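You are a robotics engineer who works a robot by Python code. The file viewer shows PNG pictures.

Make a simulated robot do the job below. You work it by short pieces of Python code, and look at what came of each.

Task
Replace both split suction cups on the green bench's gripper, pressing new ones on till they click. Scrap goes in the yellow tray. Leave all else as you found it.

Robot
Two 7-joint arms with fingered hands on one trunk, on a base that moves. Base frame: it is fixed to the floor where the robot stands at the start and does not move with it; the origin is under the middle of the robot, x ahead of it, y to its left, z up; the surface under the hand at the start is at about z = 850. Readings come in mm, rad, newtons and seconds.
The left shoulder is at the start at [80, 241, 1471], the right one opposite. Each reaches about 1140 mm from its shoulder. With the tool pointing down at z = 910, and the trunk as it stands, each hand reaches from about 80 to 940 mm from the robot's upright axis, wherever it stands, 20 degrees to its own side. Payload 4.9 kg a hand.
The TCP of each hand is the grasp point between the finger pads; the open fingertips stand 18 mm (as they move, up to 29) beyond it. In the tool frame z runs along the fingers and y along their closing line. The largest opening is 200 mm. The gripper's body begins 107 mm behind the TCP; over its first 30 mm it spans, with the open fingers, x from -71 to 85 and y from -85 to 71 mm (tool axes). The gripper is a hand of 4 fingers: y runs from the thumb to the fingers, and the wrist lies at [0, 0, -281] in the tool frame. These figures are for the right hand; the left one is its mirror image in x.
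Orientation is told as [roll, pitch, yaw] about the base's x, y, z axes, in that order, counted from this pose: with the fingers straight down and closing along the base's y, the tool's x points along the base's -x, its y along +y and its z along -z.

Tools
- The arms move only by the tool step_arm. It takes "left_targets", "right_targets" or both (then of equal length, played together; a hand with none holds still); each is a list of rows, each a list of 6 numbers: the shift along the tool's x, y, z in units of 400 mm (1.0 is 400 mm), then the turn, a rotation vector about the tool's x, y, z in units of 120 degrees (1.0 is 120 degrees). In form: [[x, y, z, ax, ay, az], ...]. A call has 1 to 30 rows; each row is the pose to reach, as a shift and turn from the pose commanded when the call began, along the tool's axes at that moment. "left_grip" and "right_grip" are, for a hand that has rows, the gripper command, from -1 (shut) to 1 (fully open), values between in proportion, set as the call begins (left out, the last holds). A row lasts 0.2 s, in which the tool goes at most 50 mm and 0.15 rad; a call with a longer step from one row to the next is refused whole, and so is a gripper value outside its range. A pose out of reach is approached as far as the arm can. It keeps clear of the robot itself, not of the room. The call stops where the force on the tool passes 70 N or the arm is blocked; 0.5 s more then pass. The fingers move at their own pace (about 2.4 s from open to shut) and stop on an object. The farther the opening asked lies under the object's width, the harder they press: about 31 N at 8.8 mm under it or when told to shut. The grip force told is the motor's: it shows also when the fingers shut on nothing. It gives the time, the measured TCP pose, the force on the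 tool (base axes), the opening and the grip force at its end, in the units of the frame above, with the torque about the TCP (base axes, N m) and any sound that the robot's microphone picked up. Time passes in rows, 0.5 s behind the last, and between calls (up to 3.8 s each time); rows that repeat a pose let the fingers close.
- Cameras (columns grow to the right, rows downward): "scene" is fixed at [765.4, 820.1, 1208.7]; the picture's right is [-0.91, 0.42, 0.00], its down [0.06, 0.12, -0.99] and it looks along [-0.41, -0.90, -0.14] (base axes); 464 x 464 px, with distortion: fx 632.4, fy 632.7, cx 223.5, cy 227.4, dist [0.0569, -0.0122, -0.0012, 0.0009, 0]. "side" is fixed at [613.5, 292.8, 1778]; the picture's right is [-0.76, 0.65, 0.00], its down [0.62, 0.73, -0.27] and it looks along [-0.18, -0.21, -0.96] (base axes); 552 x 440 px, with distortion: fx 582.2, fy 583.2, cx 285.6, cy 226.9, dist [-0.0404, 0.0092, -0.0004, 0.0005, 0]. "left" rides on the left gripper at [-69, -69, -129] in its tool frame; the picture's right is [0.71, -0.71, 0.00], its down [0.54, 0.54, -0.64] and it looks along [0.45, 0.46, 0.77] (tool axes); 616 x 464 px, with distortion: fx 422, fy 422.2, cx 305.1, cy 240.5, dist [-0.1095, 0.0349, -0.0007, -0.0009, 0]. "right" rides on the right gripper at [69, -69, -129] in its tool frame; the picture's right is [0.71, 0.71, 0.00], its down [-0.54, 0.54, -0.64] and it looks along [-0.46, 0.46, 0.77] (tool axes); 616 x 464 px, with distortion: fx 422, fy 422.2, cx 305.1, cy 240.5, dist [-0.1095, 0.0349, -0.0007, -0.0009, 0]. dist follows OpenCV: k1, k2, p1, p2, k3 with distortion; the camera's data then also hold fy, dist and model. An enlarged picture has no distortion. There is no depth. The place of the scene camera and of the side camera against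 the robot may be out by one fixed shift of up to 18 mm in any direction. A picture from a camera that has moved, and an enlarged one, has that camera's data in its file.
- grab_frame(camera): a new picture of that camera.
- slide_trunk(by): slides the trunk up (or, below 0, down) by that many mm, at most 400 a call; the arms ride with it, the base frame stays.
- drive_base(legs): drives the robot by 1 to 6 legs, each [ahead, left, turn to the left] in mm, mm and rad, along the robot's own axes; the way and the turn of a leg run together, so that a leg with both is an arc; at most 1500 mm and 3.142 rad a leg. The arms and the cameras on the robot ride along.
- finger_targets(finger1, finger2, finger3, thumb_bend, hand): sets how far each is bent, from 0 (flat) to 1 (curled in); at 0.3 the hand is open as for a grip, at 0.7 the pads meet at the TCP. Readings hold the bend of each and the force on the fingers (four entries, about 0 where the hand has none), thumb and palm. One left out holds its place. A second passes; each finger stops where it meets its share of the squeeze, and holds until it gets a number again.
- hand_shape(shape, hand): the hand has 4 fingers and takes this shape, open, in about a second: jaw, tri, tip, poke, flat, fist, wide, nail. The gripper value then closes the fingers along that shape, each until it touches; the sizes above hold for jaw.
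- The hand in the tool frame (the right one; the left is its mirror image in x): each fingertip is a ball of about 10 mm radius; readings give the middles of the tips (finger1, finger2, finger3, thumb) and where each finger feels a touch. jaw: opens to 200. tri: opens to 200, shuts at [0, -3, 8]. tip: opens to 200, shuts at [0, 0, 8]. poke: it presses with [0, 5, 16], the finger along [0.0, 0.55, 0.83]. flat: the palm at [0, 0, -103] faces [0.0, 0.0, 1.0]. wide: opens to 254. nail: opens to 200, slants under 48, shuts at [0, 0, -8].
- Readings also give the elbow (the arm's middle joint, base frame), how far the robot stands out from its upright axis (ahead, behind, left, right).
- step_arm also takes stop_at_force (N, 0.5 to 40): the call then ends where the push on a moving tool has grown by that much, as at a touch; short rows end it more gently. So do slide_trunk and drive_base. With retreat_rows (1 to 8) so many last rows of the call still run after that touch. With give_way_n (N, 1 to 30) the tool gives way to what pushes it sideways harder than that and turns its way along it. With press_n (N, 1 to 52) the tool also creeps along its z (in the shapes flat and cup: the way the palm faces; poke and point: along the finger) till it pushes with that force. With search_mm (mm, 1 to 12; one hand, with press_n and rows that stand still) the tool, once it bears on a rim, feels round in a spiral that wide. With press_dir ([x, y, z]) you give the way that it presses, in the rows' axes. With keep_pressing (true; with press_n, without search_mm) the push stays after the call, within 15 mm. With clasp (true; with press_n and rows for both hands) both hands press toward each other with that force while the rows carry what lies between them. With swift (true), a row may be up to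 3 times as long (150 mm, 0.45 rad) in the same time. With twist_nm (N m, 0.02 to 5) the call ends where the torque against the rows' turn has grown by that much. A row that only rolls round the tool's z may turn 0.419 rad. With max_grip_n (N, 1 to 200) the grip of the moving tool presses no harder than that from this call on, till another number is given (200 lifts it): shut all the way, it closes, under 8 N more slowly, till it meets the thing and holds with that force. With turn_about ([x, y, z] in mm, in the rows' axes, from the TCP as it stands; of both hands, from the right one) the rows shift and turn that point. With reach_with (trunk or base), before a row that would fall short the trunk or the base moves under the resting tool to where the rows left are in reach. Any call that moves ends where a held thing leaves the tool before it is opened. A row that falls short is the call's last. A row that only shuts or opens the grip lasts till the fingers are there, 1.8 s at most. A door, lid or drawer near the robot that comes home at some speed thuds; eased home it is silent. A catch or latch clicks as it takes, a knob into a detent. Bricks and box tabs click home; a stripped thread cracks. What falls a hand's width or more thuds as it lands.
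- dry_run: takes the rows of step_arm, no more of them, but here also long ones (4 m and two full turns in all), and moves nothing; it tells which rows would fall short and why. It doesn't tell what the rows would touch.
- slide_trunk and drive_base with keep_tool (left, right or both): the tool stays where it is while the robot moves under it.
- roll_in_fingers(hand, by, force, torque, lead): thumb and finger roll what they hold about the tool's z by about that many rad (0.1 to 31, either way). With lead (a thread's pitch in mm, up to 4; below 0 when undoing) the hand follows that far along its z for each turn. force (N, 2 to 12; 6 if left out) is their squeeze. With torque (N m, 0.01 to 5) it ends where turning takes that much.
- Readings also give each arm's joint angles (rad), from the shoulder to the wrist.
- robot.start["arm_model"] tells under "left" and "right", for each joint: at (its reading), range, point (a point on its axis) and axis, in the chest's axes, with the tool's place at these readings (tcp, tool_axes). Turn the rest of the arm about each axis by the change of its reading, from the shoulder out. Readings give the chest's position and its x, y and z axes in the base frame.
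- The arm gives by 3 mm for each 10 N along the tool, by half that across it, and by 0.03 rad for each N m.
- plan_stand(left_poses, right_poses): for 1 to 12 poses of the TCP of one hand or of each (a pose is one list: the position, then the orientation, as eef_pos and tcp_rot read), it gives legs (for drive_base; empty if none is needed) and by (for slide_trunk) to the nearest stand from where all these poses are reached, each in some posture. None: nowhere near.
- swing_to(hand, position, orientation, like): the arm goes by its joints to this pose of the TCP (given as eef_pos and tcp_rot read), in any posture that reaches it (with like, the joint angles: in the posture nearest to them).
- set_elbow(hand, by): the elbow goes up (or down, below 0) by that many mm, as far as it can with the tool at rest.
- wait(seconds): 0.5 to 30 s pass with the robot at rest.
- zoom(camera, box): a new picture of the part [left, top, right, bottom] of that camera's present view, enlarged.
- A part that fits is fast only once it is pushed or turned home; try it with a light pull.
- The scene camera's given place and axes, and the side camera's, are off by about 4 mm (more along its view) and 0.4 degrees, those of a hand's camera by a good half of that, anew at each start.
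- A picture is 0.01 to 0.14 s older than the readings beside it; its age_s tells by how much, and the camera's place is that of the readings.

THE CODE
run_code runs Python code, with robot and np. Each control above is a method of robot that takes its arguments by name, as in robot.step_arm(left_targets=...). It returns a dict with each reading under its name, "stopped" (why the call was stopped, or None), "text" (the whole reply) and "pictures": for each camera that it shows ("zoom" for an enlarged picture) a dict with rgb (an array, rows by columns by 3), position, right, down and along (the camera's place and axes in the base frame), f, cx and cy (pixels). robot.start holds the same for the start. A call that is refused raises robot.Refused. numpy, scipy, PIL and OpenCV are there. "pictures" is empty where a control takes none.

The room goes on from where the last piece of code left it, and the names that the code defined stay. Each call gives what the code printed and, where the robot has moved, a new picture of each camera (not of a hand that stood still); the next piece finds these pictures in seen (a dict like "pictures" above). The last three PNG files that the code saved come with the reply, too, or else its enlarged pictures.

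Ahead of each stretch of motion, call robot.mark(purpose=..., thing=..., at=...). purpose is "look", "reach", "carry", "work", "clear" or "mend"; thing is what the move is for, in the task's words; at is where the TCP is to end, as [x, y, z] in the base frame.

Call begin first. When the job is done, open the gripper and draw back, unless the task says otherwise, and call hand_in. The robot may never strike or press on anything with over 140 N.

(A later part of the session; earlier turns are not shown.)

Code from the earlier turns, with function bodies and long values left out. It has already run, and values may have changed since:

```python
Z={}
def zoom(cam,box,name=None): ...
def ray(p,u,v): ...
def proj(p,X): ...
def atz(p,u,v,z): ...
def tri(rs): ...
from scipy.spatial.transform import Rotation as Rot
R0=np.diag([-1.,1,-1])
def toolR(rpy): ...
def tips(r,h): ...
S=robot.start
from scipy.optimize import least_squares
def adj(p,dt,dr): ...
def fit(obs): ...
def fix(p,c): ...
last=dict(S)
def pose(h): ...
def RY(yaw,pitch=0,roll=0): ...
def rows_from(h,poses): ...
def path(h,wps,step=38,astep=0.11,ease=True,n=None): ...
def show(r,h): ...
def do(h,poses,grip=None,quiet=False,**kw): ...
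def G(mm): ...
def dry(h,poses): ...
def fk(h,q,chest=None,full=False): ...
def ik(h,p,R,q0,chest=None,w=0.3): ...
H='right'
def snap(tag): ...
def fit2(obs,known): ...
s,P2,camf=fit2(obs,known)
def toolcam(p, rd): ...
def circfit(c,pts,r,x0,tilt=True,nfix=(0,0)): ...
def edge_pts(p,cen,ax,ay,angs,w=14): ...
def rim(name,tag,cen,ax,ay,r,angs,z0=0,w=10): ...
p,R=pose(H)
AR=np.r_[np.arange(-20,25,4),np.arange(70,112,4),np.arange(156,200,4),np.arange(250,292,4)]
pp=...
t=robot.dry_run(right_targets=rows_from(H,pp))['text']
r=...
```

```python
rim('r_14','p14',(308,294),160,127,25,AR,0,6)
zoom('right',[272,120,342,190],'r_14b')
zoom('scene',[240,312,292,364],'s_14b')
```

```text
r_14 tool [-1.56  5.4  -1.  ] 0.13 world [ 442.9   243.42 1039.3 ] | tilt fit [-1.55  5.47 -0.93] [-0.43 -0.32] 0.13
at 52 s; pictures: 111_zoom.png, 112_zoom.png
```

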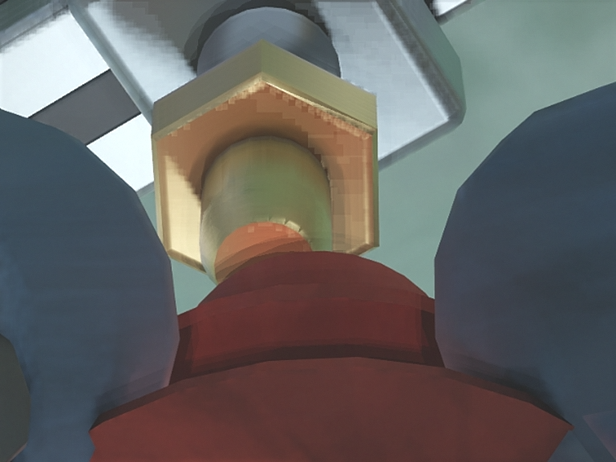

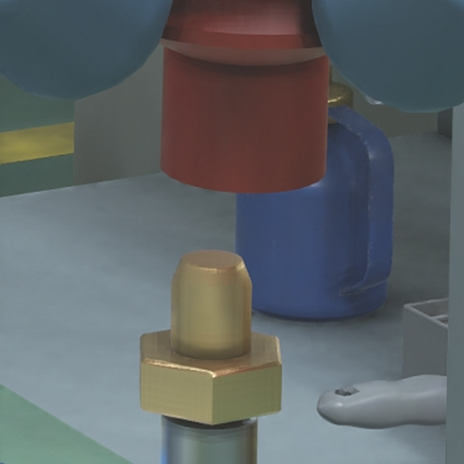

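```python
def circ2(views,r,x0):
    rs=[ray(c,u,v) for c,pts in views for u,v in pts]
    def res(x):
        out=[]
        a=np.linspace(0,2*np.pi,720); C=x[:3]+np.c_[np.cos(a),np.sin(a),0*a]*r
        for o,d in rs: out.append(np.min(np.linalg.norm(np.cross(C-o,d),axis=1)))
        return out
    s_=least_squares(res,np.array(x0,float),diff_step=1e-4); return s_.x,np.round(s_.fun,2)
cs=camf(s.x,'s_14b'); cr=camf(s.x,Z['r_14b'])
nutS=(211,353); nutR=(266.5,190)
nut,e=tri([ray(cs,*nutS),ray(cr,*nutR)]); print('nut top',nut,e)
tip,e=tri([ray(cs,211.5,259),ray(cr,265,260)]); print('tip',tip,e)
print('tip p9',tri([ray(camf(s.x,'s_nip9'),222,124),ray(camf(s.x,Z['r_nip9']),308,329)]))
col,e=circ2([(cs,[(161,166),(200,188),(244,192),(290,189),(326,170)]),(cr,[(200,304),(235,268),(280,253),(315,251),(360,257),(400,273),(430,298)])],10.1,[443,243,1000]); print('collar',col,e)
print('scene lateral', (atz(cs,243.5,168,col[2])-atz(cs,211.5,259,tip[2])))
print('offset',tip-col)
```

```text
nut top [445.13 238.07 979.3 ] [np.float64(0.3811759388054169), np.float64(0.38117593880547146)]
tip [444.9  237.58 991.08] [np.float64(0.41503146701675764), np.float64(0.4150314670167229)]
tip p9 (array([444.71, 237.73, 991.13]), [np.float64(0.7022951240890679), np.float64(0.7022951240891968)])
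collar [ 443.56  243.12 1000.15] [2.83 1.25 2.17 1.22 2.36 0.3  0.08 0.03 0.12 0.05 0.13 0.24]
scene lateral [-7.45 -5.64  9.07]
offset [ 1.35 -5.54 -9.07]
at 52 s; pictures: none, as the robot has not moved
```

```python
arc=[(200,304),(235,268),(280,253),(315,251),(360,257),(400,273),(430,298)]
for z in [999,1000,1001,1002,1003,1004]:
    Q=np.array([atz(cr,u,v,z)[:2] for u,v in arc])
    f=least_squares(lambda c:np.linalg.norm(Q-c,axis=1)-10.1,[443,243])
    X=np.r_[f.x,z]; print(X,np.std(f.fun).round(2),proj(cs,X)[0]-(proj(cs,tip)[0]-[211.5,259]),'want (243.5,168)', tip-X)
```

```text
[443.66 243.8  999.  ] 0.12 [245.6  209.06] want (243.5,168) [ 1.25 -6.22 -7.92]
[ 443.4   243.32 1000.  ] 0.12 [245.64 199.79] want (243.5,168) [ 1.5  -5.74 -8.92]
[ 443.15  242.84 1001.  ] 0.12 [245.67 190.53] want (243.5,168) [ 1.76 -5.26 -9.92]
[ 442.9   242.36 1002.  ] 0.12 [245.7  181.28] want (243.5,168) [  2.01  -4.78 -10.92]
[ 442.64  241.88 1003.  ] 0.12 [245.74 172.04] want (243.5,168) [  2.26  -4.3  -11.92]
[ 442.39  241.4  1004.  ] 0.12 [245.77 162.81] want (243.5,168) [  2.52  -3.82 -12.92]
at 52 s; pictures: none, as the robot has not moved
```

```python
p,R=pose(H)
d=np.array([1.9,-4.4,-9])
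robot.mark(purpose='carry',thing='new red suction cup',at=list(p+d))
r=do(H,[(p+d*[.5,.5,.3],R),(p+d*[.9,.9,.7],R),(p+d,R)],max_grip_n=25)
snap('p15')
zoom('scene',[240,312,292,364],'s_15b')
zoom('right',[272,120,342,190],'r_15b')
zoom('right',[200,110,420,290],'r_15')
rim('r_15','p15',(308,294),160,127,25,AR,0,8);
```

```text
stopped: None | t 53.1
  eef_pos [445.2, 233.4, 1030.5]
  tcp_rot [-0.003, 0.001, 0.281]
  contact_force [-0.7, 0.5, 0.2]
  ft_torque [0.04, -0.01, 0.01]
  opening 32.4
  finger_force 17.0
  finger forces [17.6, 14.6, 15.5, 0.1, 18.9, 0.0]
  fingertips [[25.8, -0.3, 7.1], [-0.4, 27.2, 6.4], [-24.6, 0.0, 7.2], [-0.7, -24.5, 8.0]]
  joint angles [0.698, 1.435, -1.662, 2.353, 1.408, -1.604, -0.199]
  elbow [431.0, -179.4, 1304.7]
  > right joints allow a turn about the tool's z of: [3.316, -2.793]
  > robot x, y, heading: [-8.3, 316.1, -0.003]
r_15 tool [-1.54  5.17  0.55] 0.2 world [ 445.25  238.79 1029.94] | tilt fit [-1.59  5.36  0.78] [-0.96 -0.54] 0.2
at 53 s; pictures: scene, right, side, 114_zoom.png, 115_zoom.png, 116_zoom.png
```

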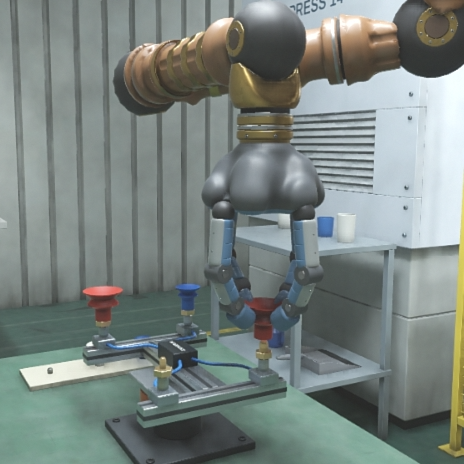

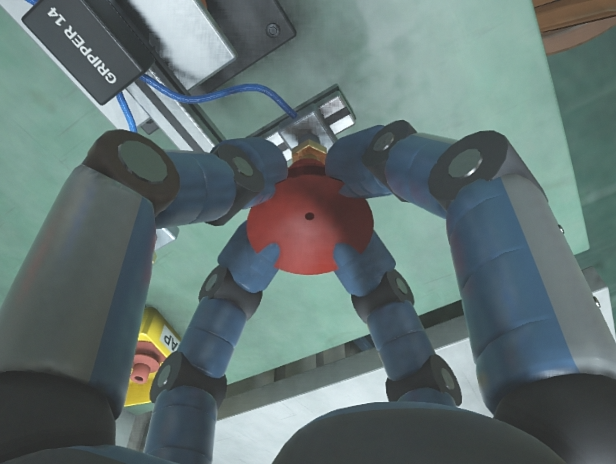

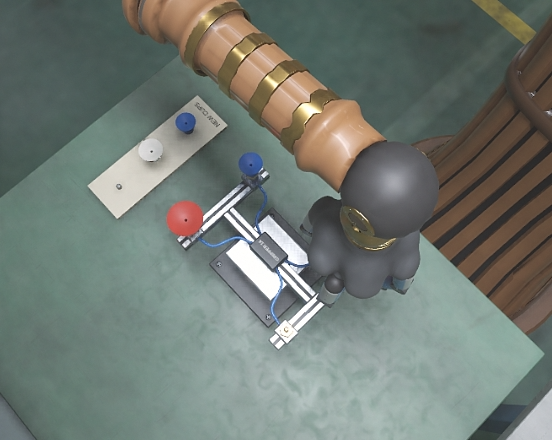

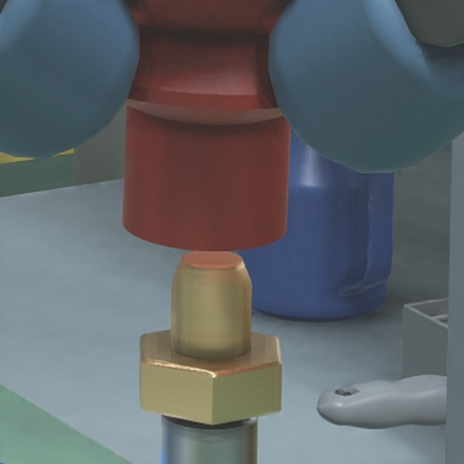

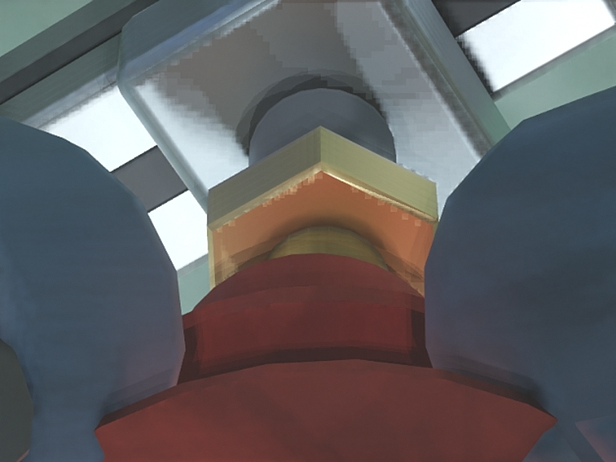

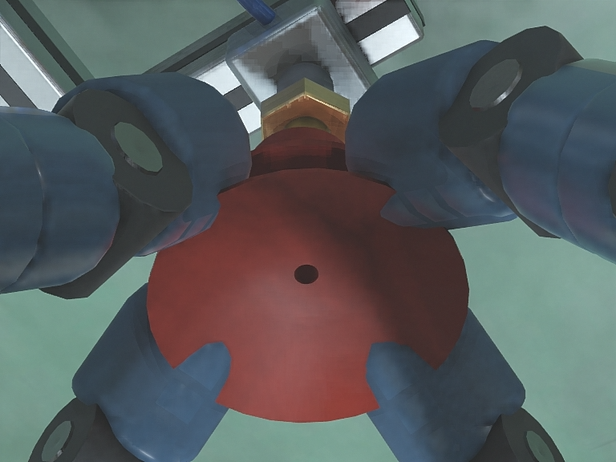

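```python
p,R=pose(H)
robot.mark(purpose='work',thing='new red suction cup onto its fitting',at=list(p+[-0.8,0,-16.5]))
r=do(H,[(p+[-0.8*min(1,z/4),0,-z],R) for z in [2,4,6.5,9,11.5,14,16,18,20,22,24,26,28]],stop_at_force=30)
snap('p16')
zoom('scene',[225,295,305,375],'s_16')
zoom('right',[200,110,420,290],'r_16')
```

```text
stopped: stopped in row 13 (right hand): the force on the tool changed by as much as was asked; the commanded pose now lies on the row's line, as far along as the tool got | t 56.4
  eef_pos [444.4, 233.1, 1013.8]
  tcp_rot [0.011, 0.005, 0.282]
  contact_force [-1.1, -1.6, 3.2]
  ft_torque [0.17, 0.18, -0.01]
  opening 32.4
  finger_force 24.7
  finger forces [27.8, 26.2, 25.7, 0.0, 26.6, 0.1]
  fingertips [[25.8, -0.3, 7.1], [-0.4, 27.2, 6.4], [-24.0, 0.2, 7.1], [-0.1, -23.3, 8.1]]
  joint angles [0.709, 1.41, -1.689, 2.342, 1.377, -1.588, -0.215]
  elbow [426.1, -185.1, 1293.2]
  > right joints allow a turn about the tool's z of: [3.316, -2.793]
  > robot x, y, heading: [-8.3, 316.0, -0.003]
  > heard: snap
  > stopped in row 13 (right hand): the force on the tool changed by as much as was asked; the commanded pose now lies on the row's line, as far along as the tool got
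at 56 s; pictures: scene, right, side, 119_zoom.png, 120_zoom.png
```

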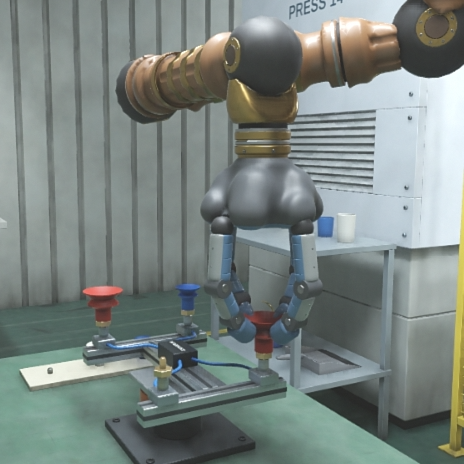

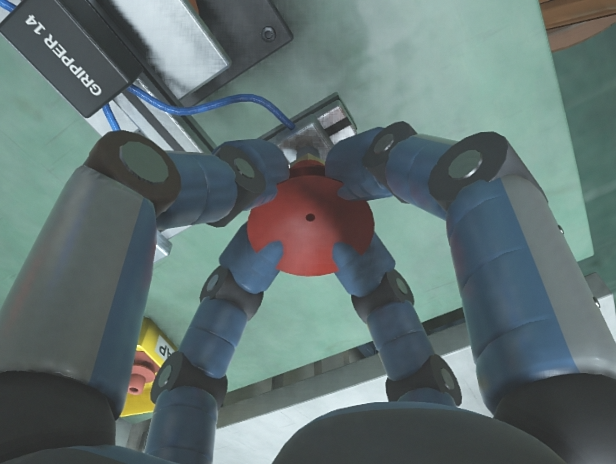

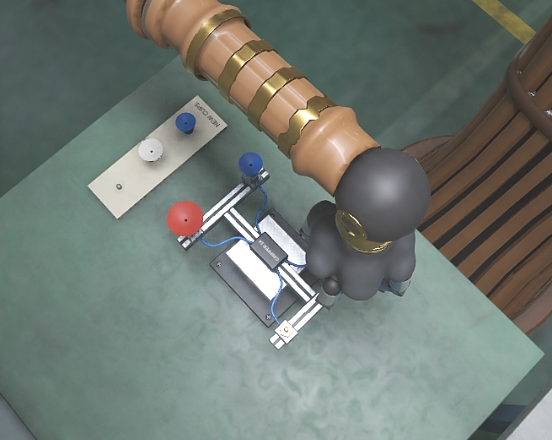

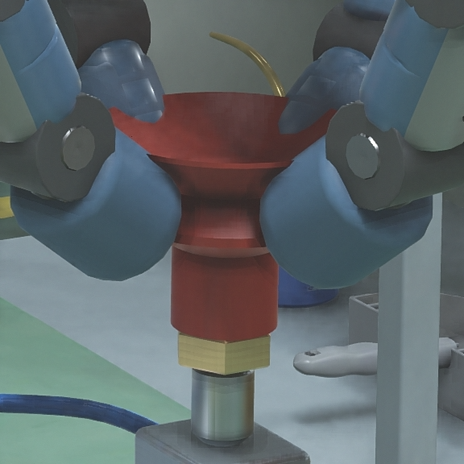

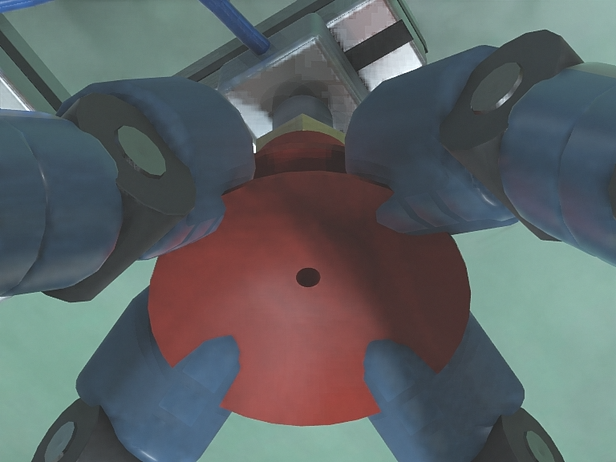

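```python
p,R=pose(H)
robot.mark(purpose='work',thing='new red suction cup, light pull check',at=list(p+[0,0,3]))
r=do(H,[(p+[0,0,z],R) for z in [1.5,3,3]])
zoom('scene',[225,295,305,375],'s_17')
```

```text
stopped: None | t 57.3
  eef_pos [444.3, 233.2, 1014.1]
  tcp_rot [0.01, 0.001, 0.282]
  contact_force [-1.7, -0.6, -8.7]
  ft_torque [0.16, 0.12, 0.07]
  opening 32.1
  finger_force 24.9
  finger forces [26.3, 24.8, 24.0, 0.1, 24.7, 0.0]
  fingertips [[25.8, -0.3, 7.1], [-0.4, 27.2, 6.4], [-24.0, 0.2, 7.1], [0.6, -22.8, 7.8]]
  joint angles [0.707, 1.41, -1.688, 2.346, 1.375, -1.592, -0.209]
  elbow [431.5, -183.4, 1295.1]
  > right joints allow a turn about the tool's z of: [3.316, -2.793]
  > robot x, y, heading: [-8.3, 316.1, -0.003]
at 57 s; pictures: scene, side, 123_zoom.png
```

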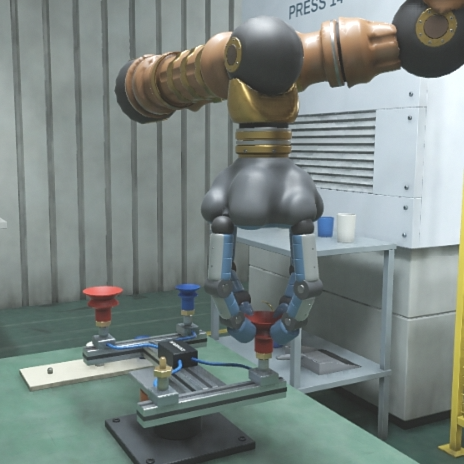

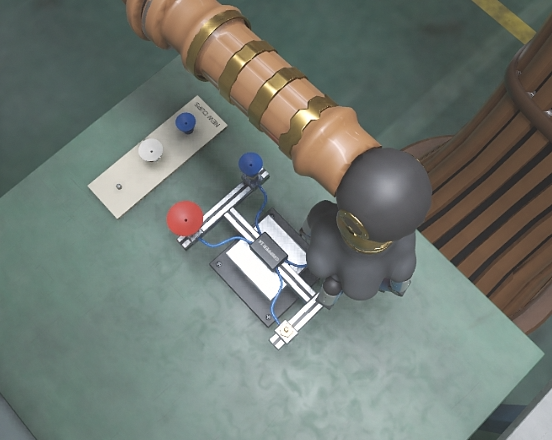

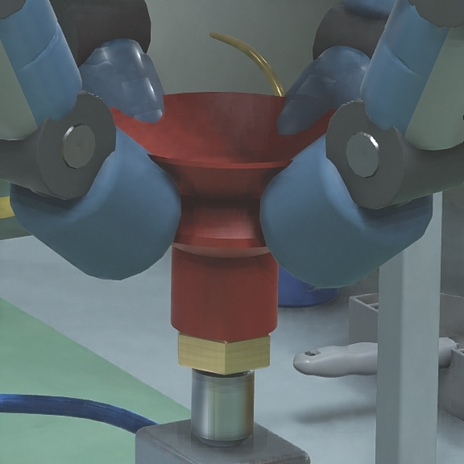

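```python
p,R=pose(H)
robot.mark(purpose='clear',thing='new red suction cup',at=list(p+[0,2,45]))
r=do(H,[(p+[0,0,-2],R)],grip=G(72))
if r['right_opening']>66:
    p,R=pose(H)
    r=do(H,[(p+[0,1,8],R),(p+[0,2,24],R),(p+[0,2,45],R)],quiet=True)
    robot.mark(purpose='reach',thing='new blue suction cup',at=[465.8,-130.5,890.5])
    pp=path(H,[([450,150,1082],RY(22)),([461,-40,1075],RY(37)),([465.5,-124,1005],RY(44)),([465.5,-130.5,934],RY(45))])
    t=robot.dry_run(right_targets=rows_from(H,pp))['text']; print(len(pp),t)
    if 'every row' in t:
        r=do(H,pp,grip=G(50))
        snap('p18')
        zoom('right',[245,100,365,210],'r_18')
        zoom('scene',[225,300,305,380],'s_red_new')
```

```text
stopped: None | t 58.0
  eef_pos [446.0, 234.0, 1014.5]
  tcp_rot [0.005, -0.001, 0.28]
  contact_force [-0.5, 0.3, -1.2]
  ft_torque [-0.01, -0.01, -0.02]
  opening 34.4
  finger_force 0.2
  finger forces [2.3, 2.4, 1.9, 0.0, 0.7, 0.1]
  fingertips [[27.2, 1.0, 7.7], [-0.2, 29.1, 7.4], [-26.1, -0.3, 8.1], [0.1, -26.3, 8.7]]
  joint angles [0.709, 1.412, -1.688, 2.346, 1.374, -1.592, -0.211]
  elbow [431.4, -183.3, 1293.6]
  > right joints allow a turn about the tool's z of: [3.316, -2.793]
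  > robot x, y, heading: [-8.3, 316.1, -0.003]
at 58 s; pictures: scene, right, side
```

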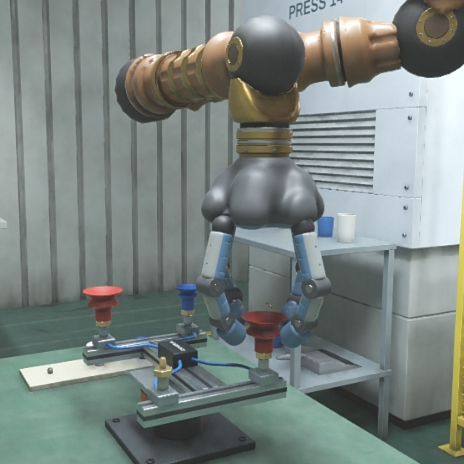

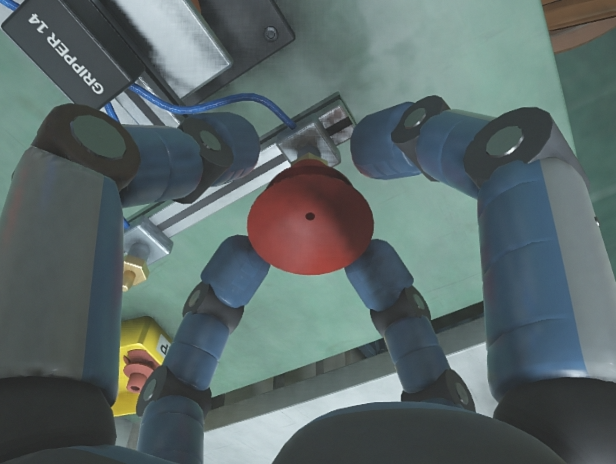

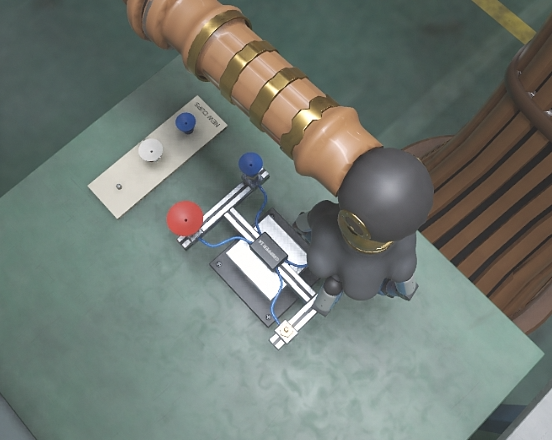

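```python
p,R=pose(H)
r=do(H,[(p+[-.3,1,0],R),(p+[-.7,2,0],R),(p+[-1,2.5,1],R),(p+[-1,2.5,9],R),(p+[-1,2.5,25],R),(p+[-1,2,45],R)],stop_at_force=None) if False else do(H,[(p+[-.3,1,0],R),(p+[-.7,2,0],R),(p+[-1,2.5,1],R),(p+[-1,2.5,9],R),(p+[-1,2.5,25],R),(p+[-1,2,45],R)])
if not r['stopped'] and 'heard' not in r['text']:
    robot.mark(purpose='reach',thing='new blue suction cup',at=[465.8,-130.5,890.5])
    pp=path(H,[([450,150,1082],RY(22)),([461,-40,1075],RY(37)),([465.5,-124,1005],RY(44)),([465.5,-130.5,934],RY(45))])
    t=robot.dry_run(right_targets=rows_from(H,pp))['text']; print(len(pp),t)
    if 'every row' in t:
        r=do(H,pp,grip=G(50))
        snap('p18')
        zoom('right',[245,100,365,210],'r_18')
        zoom('scene',[225,300,305,380],'s_red_new')
```

```text
stopped: None | t 60.2
  eef_pos [445.1, 236.1, 1061.3]
  tcp_rot [0.003, -0.003, 0.28]
  contact_force [-0.1, -0.7, -0.2]
  ft_torque [-0.01, 0.01, -0.02]
  opening 72.7
  finger_force 0.0
  finger forces [0.0, 0.0, 0.1, 0.0, 0.0, 0.1]
  fingertips [[45.3, -0.8, 7.5], [-0.1, 46.3, 8.5], [-46.3, -0.5, 7.4], [0.3, -45.5, 8.2]]
  joint angles [0.693, 1.456, -1.587, 2.363, 1.473, -1.639, -0.187]
  elbow [437.5, -183.2, 1315.5]
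  > right joints allow a turn about the tool's z of: [3.142, -2.793]
  > robot x, y, heading: [-8.3, 316.1, -0.003]
14 every row is in reach
right fingertips at the last pose, as now bent (base frame): [[433.0, -163.0, 925.0], [433.0, -98.0, 925.0], [498.0, -98.0, 925.0], [497.0, -162.0, 925.0]]
stopped: None | t 63.4
  eef_pos [465.6, -133.2, 932.7]
  tcp_rot [0.0, 0.001, 0.786]
  contact_force [-0.2, 0.9, 0.2]
  ft_torque [0.01, -0.01, 0.01]
  opening 50.7
  finger_force 0.1
  finger forces [0.0, 0.0, 0.0, 0.0, 0.1, 0.1]
  fingertips [[35.2, -0.5, 8.9], [-0.4, 35.1, 8.3], [-34.4, 0.2, 7.8], [0.8, -35.3, 8.6]]
  joint angles [1.541, 1.358, -1.843, 2.189, 1.236, -1.478, -1.669]
  elbow [123.2, -359.6, 1264.9]
  > right joints allow a turn about the tool's z of: [4.887, -1.396]
  > robot x, y, heading: [-8.3, 316.0, -0.003]
at 63 s; pictures: scene, right, side, 130_zoom.png, 131_zoom.png
```

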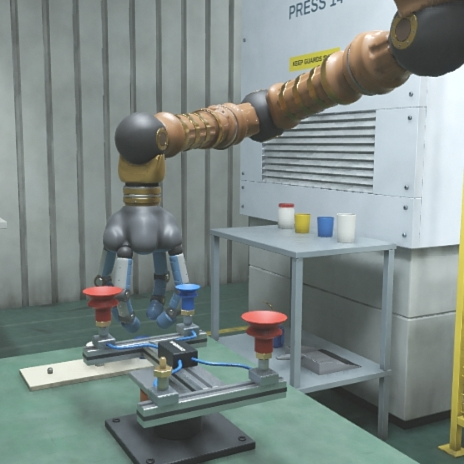

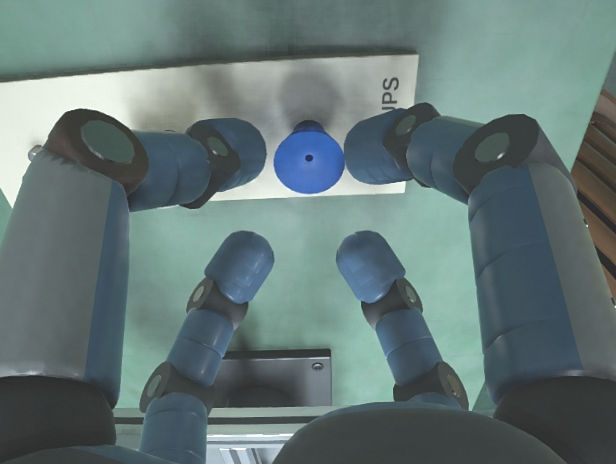

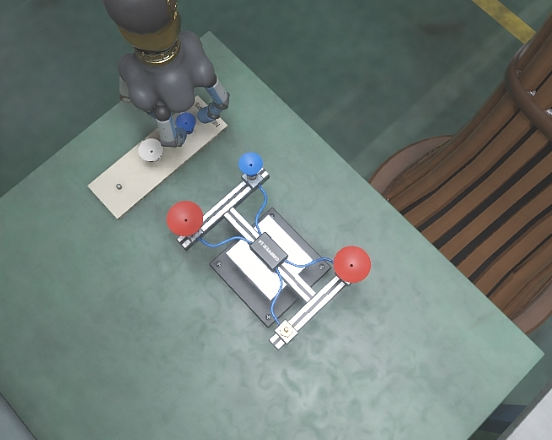

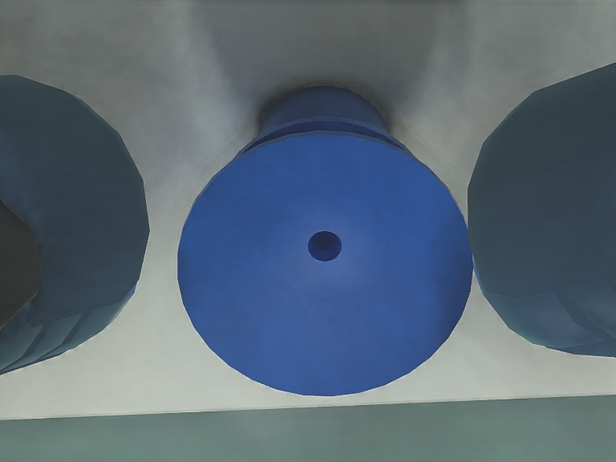

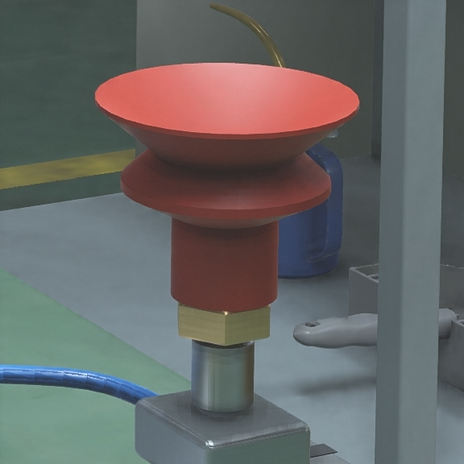

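```python
E,a,b=rim('r_18','p18',(325,263.5),147.5,132.5,17,np.r_[np.arange(15,200,6),np.arange(255,288,4)],43,6)
p,R=pose(H)
tgt=p+R@(np.array([a[0],a[1],0])-[-1.0,2.6,0]); print(tgt)
tgt[2]=890.5
if np.linalg.norm(tgt[:2]-[465.8,-130.5])<5:
    r=do(H,path(H,[([tgt[0],tgt[1],910],RY(45)),(tgt,RY(45))],step=15))
    p,R=pose(H)
    if not r['stopped'] and np.linalg.norm(p[:2]-tgt[:2])<2.8:
        r=do(H,[pose(H)]*8,grip=-1,max_grip_n=7)
    snap('p19')
    zoom('right',[220,130,400,290],'r_19')
```

```text
r_18 tool [ 0.95  4.65 44.46] 0.11 world [ 461.61 -130.61  888.24] | tilt fit [ 0.34  5.23 45.97] [-1.07  0.89] 0.08
[ 462.77 -133.13  932.7 ]
stopped: None | t 65.3
  eef_pos [462.3, -129.0, 891.7]
  tcp_rot [-0.001, -0.001, 0.786]
  contact_force [-0.4, -1.1, 0.7]
  ft_torque [0.0, 0.01, 0.0]
  opening 50.7
  finger_force 0.0
  finger forces [0.1, 0.1, 0.1, 0.1, 0.0, 0.0]
  fingertips [[35.2, -0.5, 8.9], [-0.4, 35.1, 8.3], [-34.4, 0.2, 7.8], [0.8, -35.3, 8.6]]
  joint angles [1.548, 1.312, -1.915, 2.159, 1.161, -1.44, -1.677]
  elbow [115.6, -357.8, 1244.2]
  > right joints allow a turn about the tool's z of: [5.061, -1.396]
  > robot x, y, heading: [-8.3, 316.0, -0.003]
at 65 s; pictures: scene, right, side, 134_zoom.png
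```

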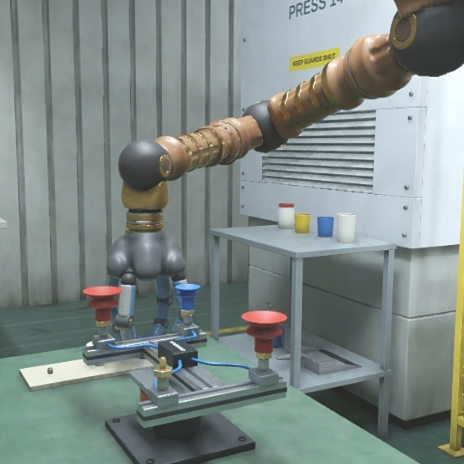

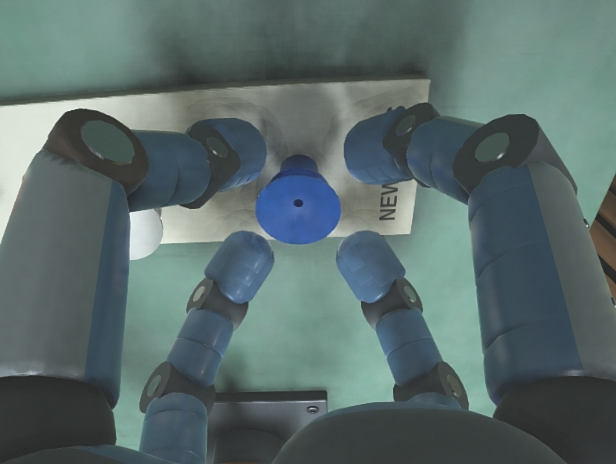

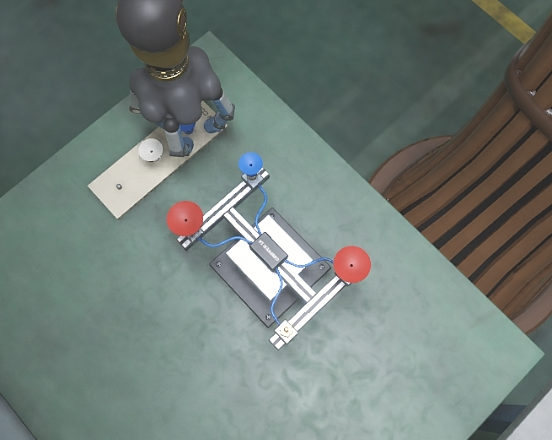

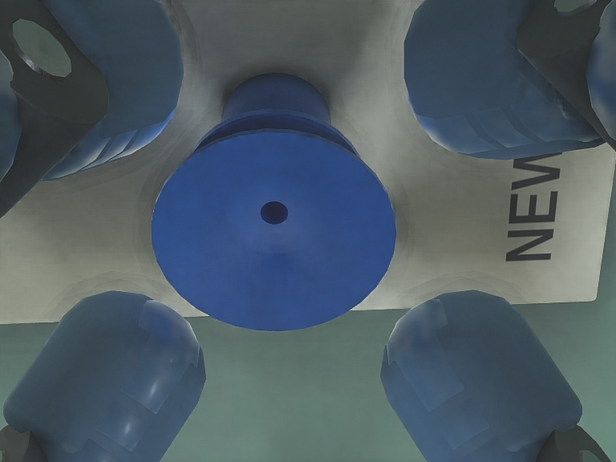

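```python
E,a,b=rim('r_19','p19',(274,231),122,100,17,np.r_[np.arange(-20,200,6),np.arange(255,288,4)],3,5)
p,R=pose(H)
d=R@(np.array([a[0],a[1],0])-[-1.0,2.6,0]); d[2]=890.3-p[2]; print(d)
if np.linalg.norm(d)<7:
    r=do(H,[(p+d*0.6,R)]+[(p+d,R)]*7,grip=-1,max_grip_n=7)
    snap('p20')
    zoom('right',[220,130,400,290],'r_20')
```

```text
r_19 tool [ 0.93 -0.9   5.66] 0.16 world [ 462.28 -130.29  886.04] | tilt fit [ 0.9  -0.85  5.92] [-0.74  0.44] 0.14
[ 1.11 -3.84 -1.4 ]
stopped: None | t 67.2
  eef_pos [462.4, -132.3, 889.5]
  tcp_rot [0.0, 0.0, 0.786]
  contact_force [0.3, -0.2, -0.2]
  ft_torque [-0.02, -0.01, 0.0]
  opening 23.7
  finger_force 5.5
  finger forces [4.1, 5.1, 4.8, 0.0, 4.8, 0.0]
  fingertips [[21.0, 0.2, 7.5], [-0.2, 19.6, 8.3], [-20.9, 1.3, 7.6], [0.6, -21.5, 7.9]]
  joint angles [1.548, 1.312, -1.915, 2.147, 1.164, -1.435, -1.689]
  elbow [114.6, -355.9, 1245.3]
  > right joints allow a turn about the tool's z of: [5.061, -1.396]
  > robot x, y, heading: [-8.3, 316.1, -0.003]
at 67 s; pictures: scene, right, side, 137_zoom.png
```

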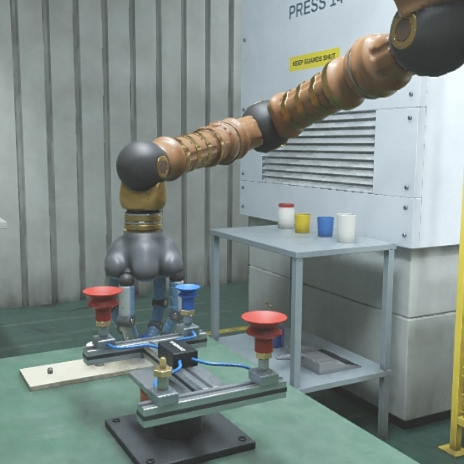

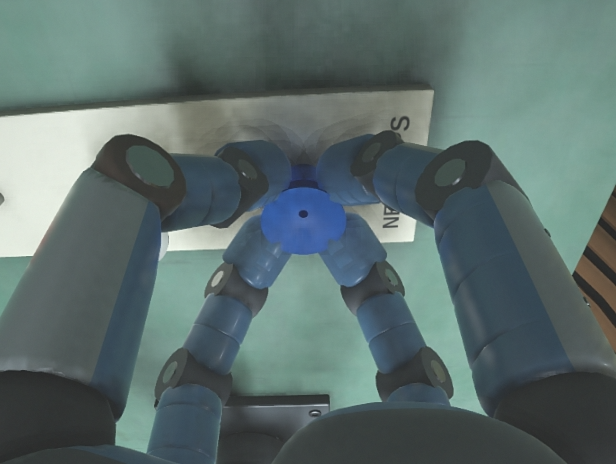

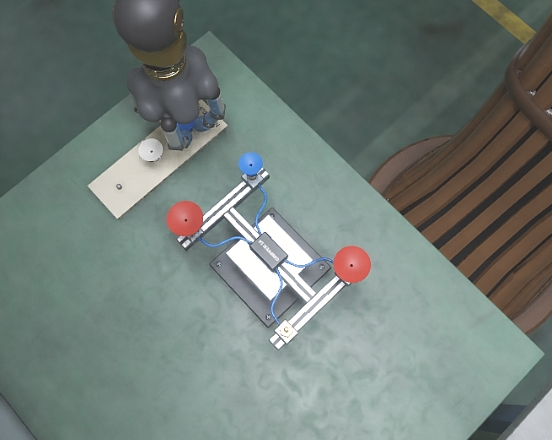

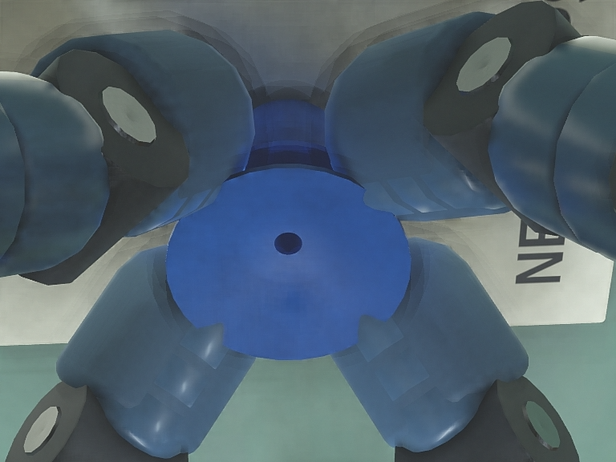

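```python
p,R=pose(H)
robot.mark(purpose='carry',thing='new blue suction cup',at=[564.8,241.5,1025])
r=do(H,[(p+[0,0,z],R) for z in [3,8,15,24,34,45]],max_grip_n=12)
snap('p21')
zoom('right',[220,130,400,290],'r_21')
rim('r_20','p20',(289,263),122,96,17,AR,0,5)
rim('r_21','p21',(289,263),122,96,17,AR,0,8);
```

```text
stopped: None | t 68.8
  eef_pos [461.3, -133.9, 935.3]
  tcp_rot [0.0, 0.0, 0.786]
  contact_force [-0.8, 0.1, -0.7]
  ft_torque [0.02, 0.01, 0.0]
  opening 24.1
  finger_force 9.5
  finger forces [7.7, 8.3, 8.4, 0.1, 8.8, 0.1]
  fingertips [[19.3, 0.0, 6.3], [-0.2, 19.6, 8.3], [-20.9, -0.2, 8.6], [-0.1, -20.4, 6.6]]
  joint angles [1.552, 1.36, -1.838, 2.196, 1.243, -1.484, -1.674]
  elbow [117.1, -361.8, 1266.0]
  > right joints allow a turn about the tool's z of: [4.887, -1.396]
  > robot x, y, heading: [-8.3, 316.1, -0.003]
r_20 tool [-1.76  1.1   2.23] 0.13 world [ 462.86 -130.28  887.27] | tilt fit [-1.37  0.73  1.47] [ 0.3  -0.98] 0.1
r_21 tool [-4.62  1.55  1.65] 0.21 world [ 463.47 -129.53  933.65] | tilt fit [-3.93  0.9   0.31] [ 0.71 -1.63] 0.09
at 69 s; pictures: scene, right, side, 140_zoom.png
```

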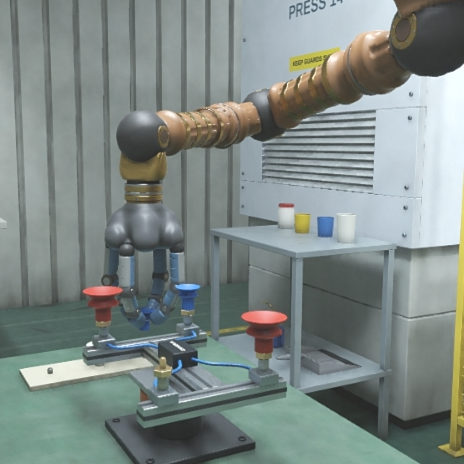

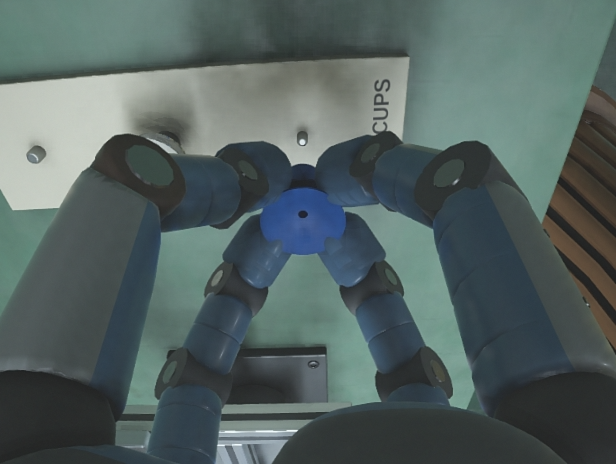

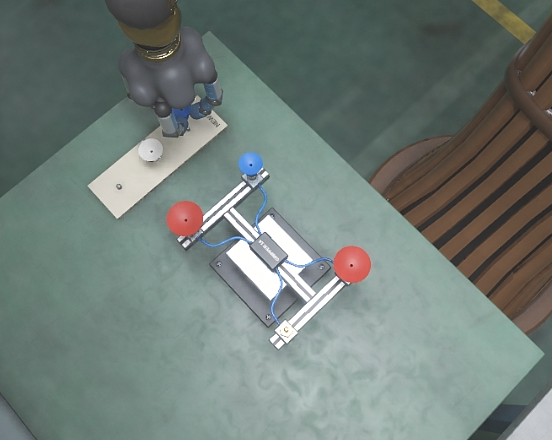

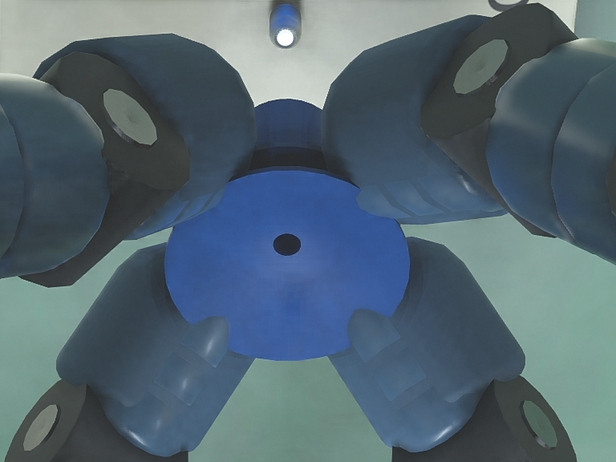

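```python
p0=S['pictures']['right']; Rs=toolR(S['right_tcp_rot'])
MB=Rs.T@np.c_[p0['right'],p0['down'],p0['along']]; Mt=Rs.T@(p0['position']-np.array(S['right_eef_pos'])); print(Mt,MB)
def settled(p):
    R=np.c_[p['right'],p['down'],p['along']]@np.linalg.inv(MB); R=Rot.from_matrix(R).as_matrix()
    return p['position']-R@Mt,R
def sync(p):
    t,R=settled(p); last['right_eef_pos']=list(t); last['right_tcp_rot']=list(Rot.from_matrix(R@R0).as_euler('xyz')); print('settled',t,np.degrees(last['right_tcp_rot']))
sync(Z['r_21']); snap('p21')
E,a,b=rim('r_21','p21',(287.5,264),122,96,17,AR,0,6)
tgt=np.array([564.6,244.4,1028])-RY(24)@np.array([a[0],a[1],0]); print(tgt)
pp=path(H,[([463,-126,1020],RY(43)),([487,-40,1086],RY(37)),([550,200,1080],RY(26)),([tgt[0],tgt[1]-1,1050],RY(24)),(tgt,RY(24))])
t=robot.dry_run(right_targets=rows_from(H,pp))['text']; print(len(pp),t)
if 'every row' in t:
    r=do(H,pp)
    zoom('scene',[135,335,190,390],'s_22b')
    zoom('right',[270,125,340,195],'r_22b')
    zoom('right',[220,130,400,290],'r_22')
    sync(Z['r_22']); snap('p22')
    rim('r_22','p22',(287.5,264),122,96,17,AR,0,8)
```

```text
[  68.2   -69.52 -128.52] [[ 0.71 -0.54 -0.45]
 [ 0.71  0.54  0.45]
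 [-0.   -0.64  0.77]]
settled [ 462.93 -133.75  937.63] [ 0.02 -0.03 45.03]
r_21 tool [-3.38  2.61  3.93] 0.22 world [ 463.48 -129.51  933.71] | tilt fit [-2.71  1.99  2.73] [ 0.74 -1.52] 0.14
[ 562.57  240.64 1028.  ]
16 every row is in reach
right fingertips at the last pose, as now bent (base frame): [[545.0, 232.0, 1017.0], [555.0, 258.0, 1016.0], [582.0, 249.0, 1016.0], [571.0, 221.0, 1017.0]]
stopped: None | t 73.2
  eef_pos [562.1, 239.7, 1025.1]
  tcp_rot [-0.001, 0.0, 0.422]
  contact_force [0.1, -0.1, 0.5]
  ft_torque [0.0, 0.03, 0.04]
  opening 24.5
  finger_force 12.4
  finger forces [9.7, 10.5, 11.2, 0.0, 10.4, 0.1]
  fingertips [[19.3, 0.0, 6.3], [-0.2, 19.6, 8.3], [-20.9, -0.2, 8.6], [-0.1, -20.4, 6.6]]
  joint angles [0.641, 1.445, -1.625, 2.046, 1.433, -1.581, -0.588]
  elbow [449.8, -162.1, 1310.4]
  > right joints allow a turn about the tool's z of: [3.665, -2.269]
  > robot x, y, heading: [-8.3, 316.1, -0.003]
settled [ 561.59  240.89 1025.7 ] [-0.06  0.09 24.25]
r_22 tool [-2.76  1.85  3.02] 0.22 world [ 563.34  243.71 1022.67] | tilt fit [-2.55  1.67  2.63] [-0.06 -0.66] 0.2
at 73 s; pictures: scene, right, side, 144_zoom.png, 145_zoom.png, 146_zoom.png
```

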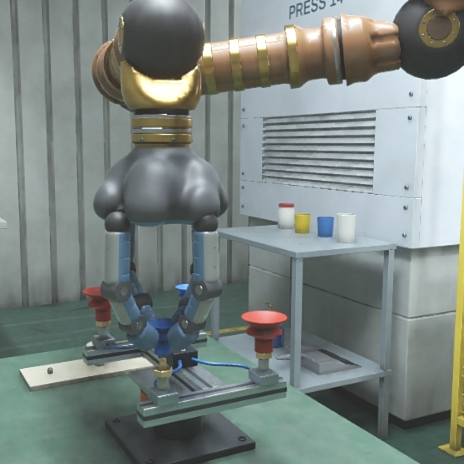

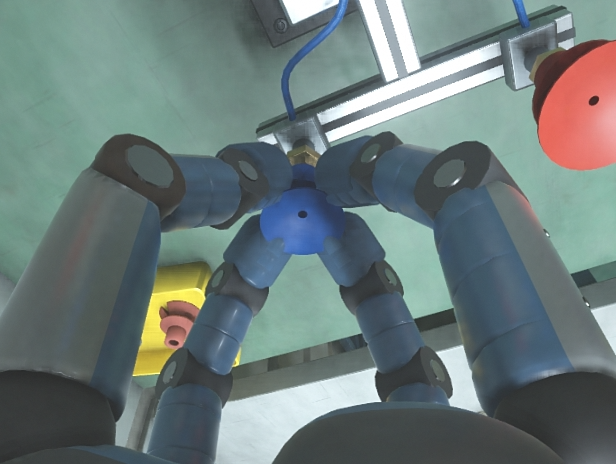

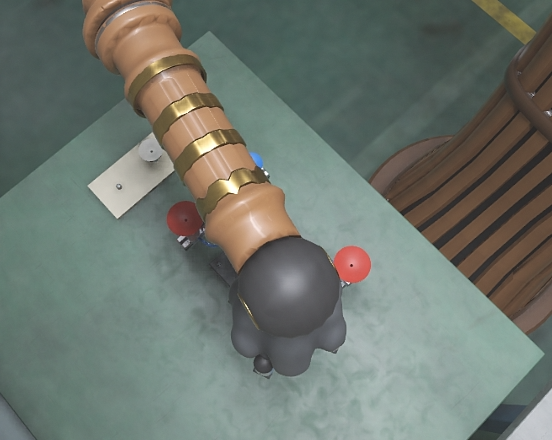

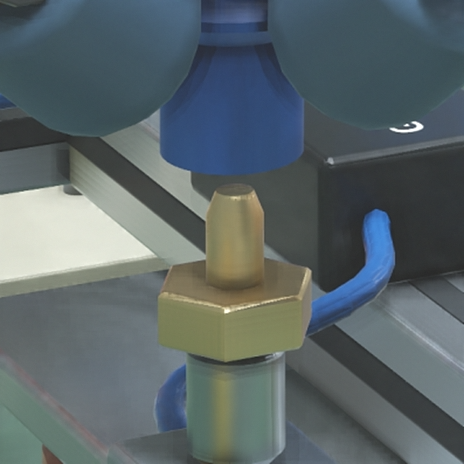

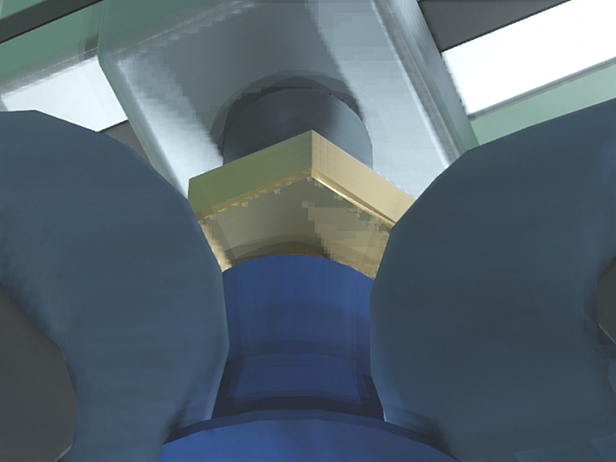

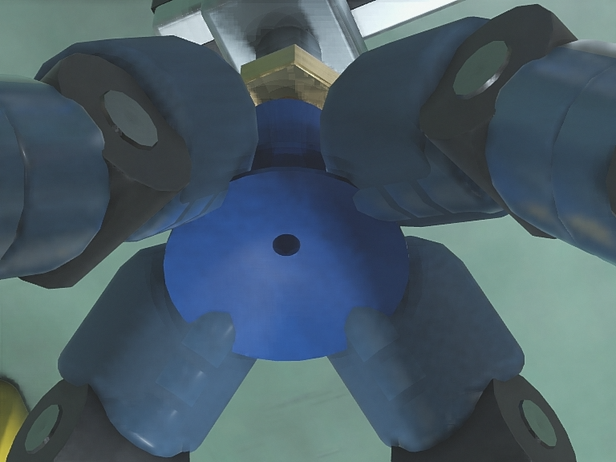

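```python
cs=camf(s.x,'s_22b'); cr=camf(s.x,Z['r_22b'])
print('tip p5',tri([ray(camf(s.x,'s_nip5'),214,136),ray(camf(s.x,Z['r_nip5']),301,352)]))
# nut's near top vertex as a reference in both hand-camera views
v5=atz(camf(s.x,Z['r_nip5']),296,149,979.2); v22=atz(cr,312,166,979.2); print('vertex',v5,v22)
n5=atz(camf(s.x,Z['r_nip5']),300,273,979.2); nut=n5+(v22-v5); print('nut now',nut)
arc=[(224,270),(250,260),(290,254),(330,259),(355,268),(374,279)]
ref=proj(cs,nut)[0]-[235,283]; print('ref',ref)
for z in [992,993,994,995,996,997]:
    Q=np.array([atz(cr,u,v,z)[:2] for u,v in arc])
    f=least_squares(lambda c:np.linalg.norm(Q-c,axis=1)-8.5,[564,244])
    X=np.r_[f.x,z]; print(X,np.std(f.fun).round(2),proj(cs,X)[0]-ref,'want (231.5,152)', nut-X)
```

```text
tip p5 (array([563.5 , 244.2 , 991.31]), [np.float64(0.9804345309775229), np.float64(0.9804345309774412)])
vertex [558.32 236.1  979.2 ] [558.79 235.43 979.2 ]
nut now [563.14 243.98 979.2 ]
ref [9.93 3.68]
[562.97 242.66 992.  ] 0.05 [231.66 176.56] want (231.5,152) [  0.17   1.32 -12.8 ]
[562.77 242.14 993.  ] 0.04 [231.69 166.98] want (231.5,152) [  0.37   1.85 -13.8 ]
[562.58 241.61 994.  ] 0.04 [231.72 157.4 ] want (231.5,152) [  0.56   2.37 -14.8 ]
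[562.38 241.09 995.  ] 0.03 [231.75 147.85] want (231.5,152) [  0.76   2.89 -15.8 ]
[562.18 240.56 996.  ] 0.03 [231.78 138.3 ] want (231.5,152) [  0.96   3.42 -16.8 ]
[561.98 240.04 997.  ] 0.03 [231.81 128.77] want (231.5,152) [  1.16   3.94 -17.8 ]
at 73 s; pictures: none, as the robot has not moved
```

```python
p,R=pose(H)
d=np.array([0.4,2.3,-1.8])
robot.mark(purpose='carry',thing='new blue suction cup',at=list(p+d))
r=do(H,[(p+d*.6,R),(p+d,R)],max_grip_n=22)
zoom('scene',[135,335,190,390],'s_23b')
zoom('right',[270,125,340,195],'r_23b')
zoom('right',[220,130,400,290],'r_23')
sync(Z['r_23']); snap('p23')
rim('r_23','p23',(287.5,264),122,96,17,AR,0,8);
```

```text
stopped: None | t 73.9
  eef_pos [562.5, 242.6, 1023.2]
  tcp_rot [-0.001, 0.0, 0.422]
  contact_force [0.7, -0.4, 1.0]
  ft_torque [0.02, 0.03, 0.02]
  opening 24.5
  finger_force 21.6
  finger forces [18.3, 19.6, 20.4, 0.1, 19.5, 0.1]
  fingertips [[19.3, 0.6, 6.1], [0.6, 19.4, 7.5], [-19.7, 0.0, 6.7], [-0.1, -20.4, 6.6]]
  joint angles [0.635, 1.443, -1.627, 2.042, 1.429, -1.58, -0.586]
  elbow [449.3, -159.9, 1308.1]
  > right joints allow a turn about the tool's z of: [3.665, -2.269]
  > robot x, y, heading: [-8.3, 316.1, -0.003]
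settled [ 562.33  242.43 1023.22] [-0.15  0.14 24.22]
r_23 tool [-2.73  1.65  2.71] 0.24 world [ 564.14  245.04 1020.5 ] | tilt fit [-2.62  1.59  2.54] [-0.59 -0.89] 0.22
at 74 s; pictures: scene, side, 149_zoom.png, 150_zoom.png, 151_zoom.png
```

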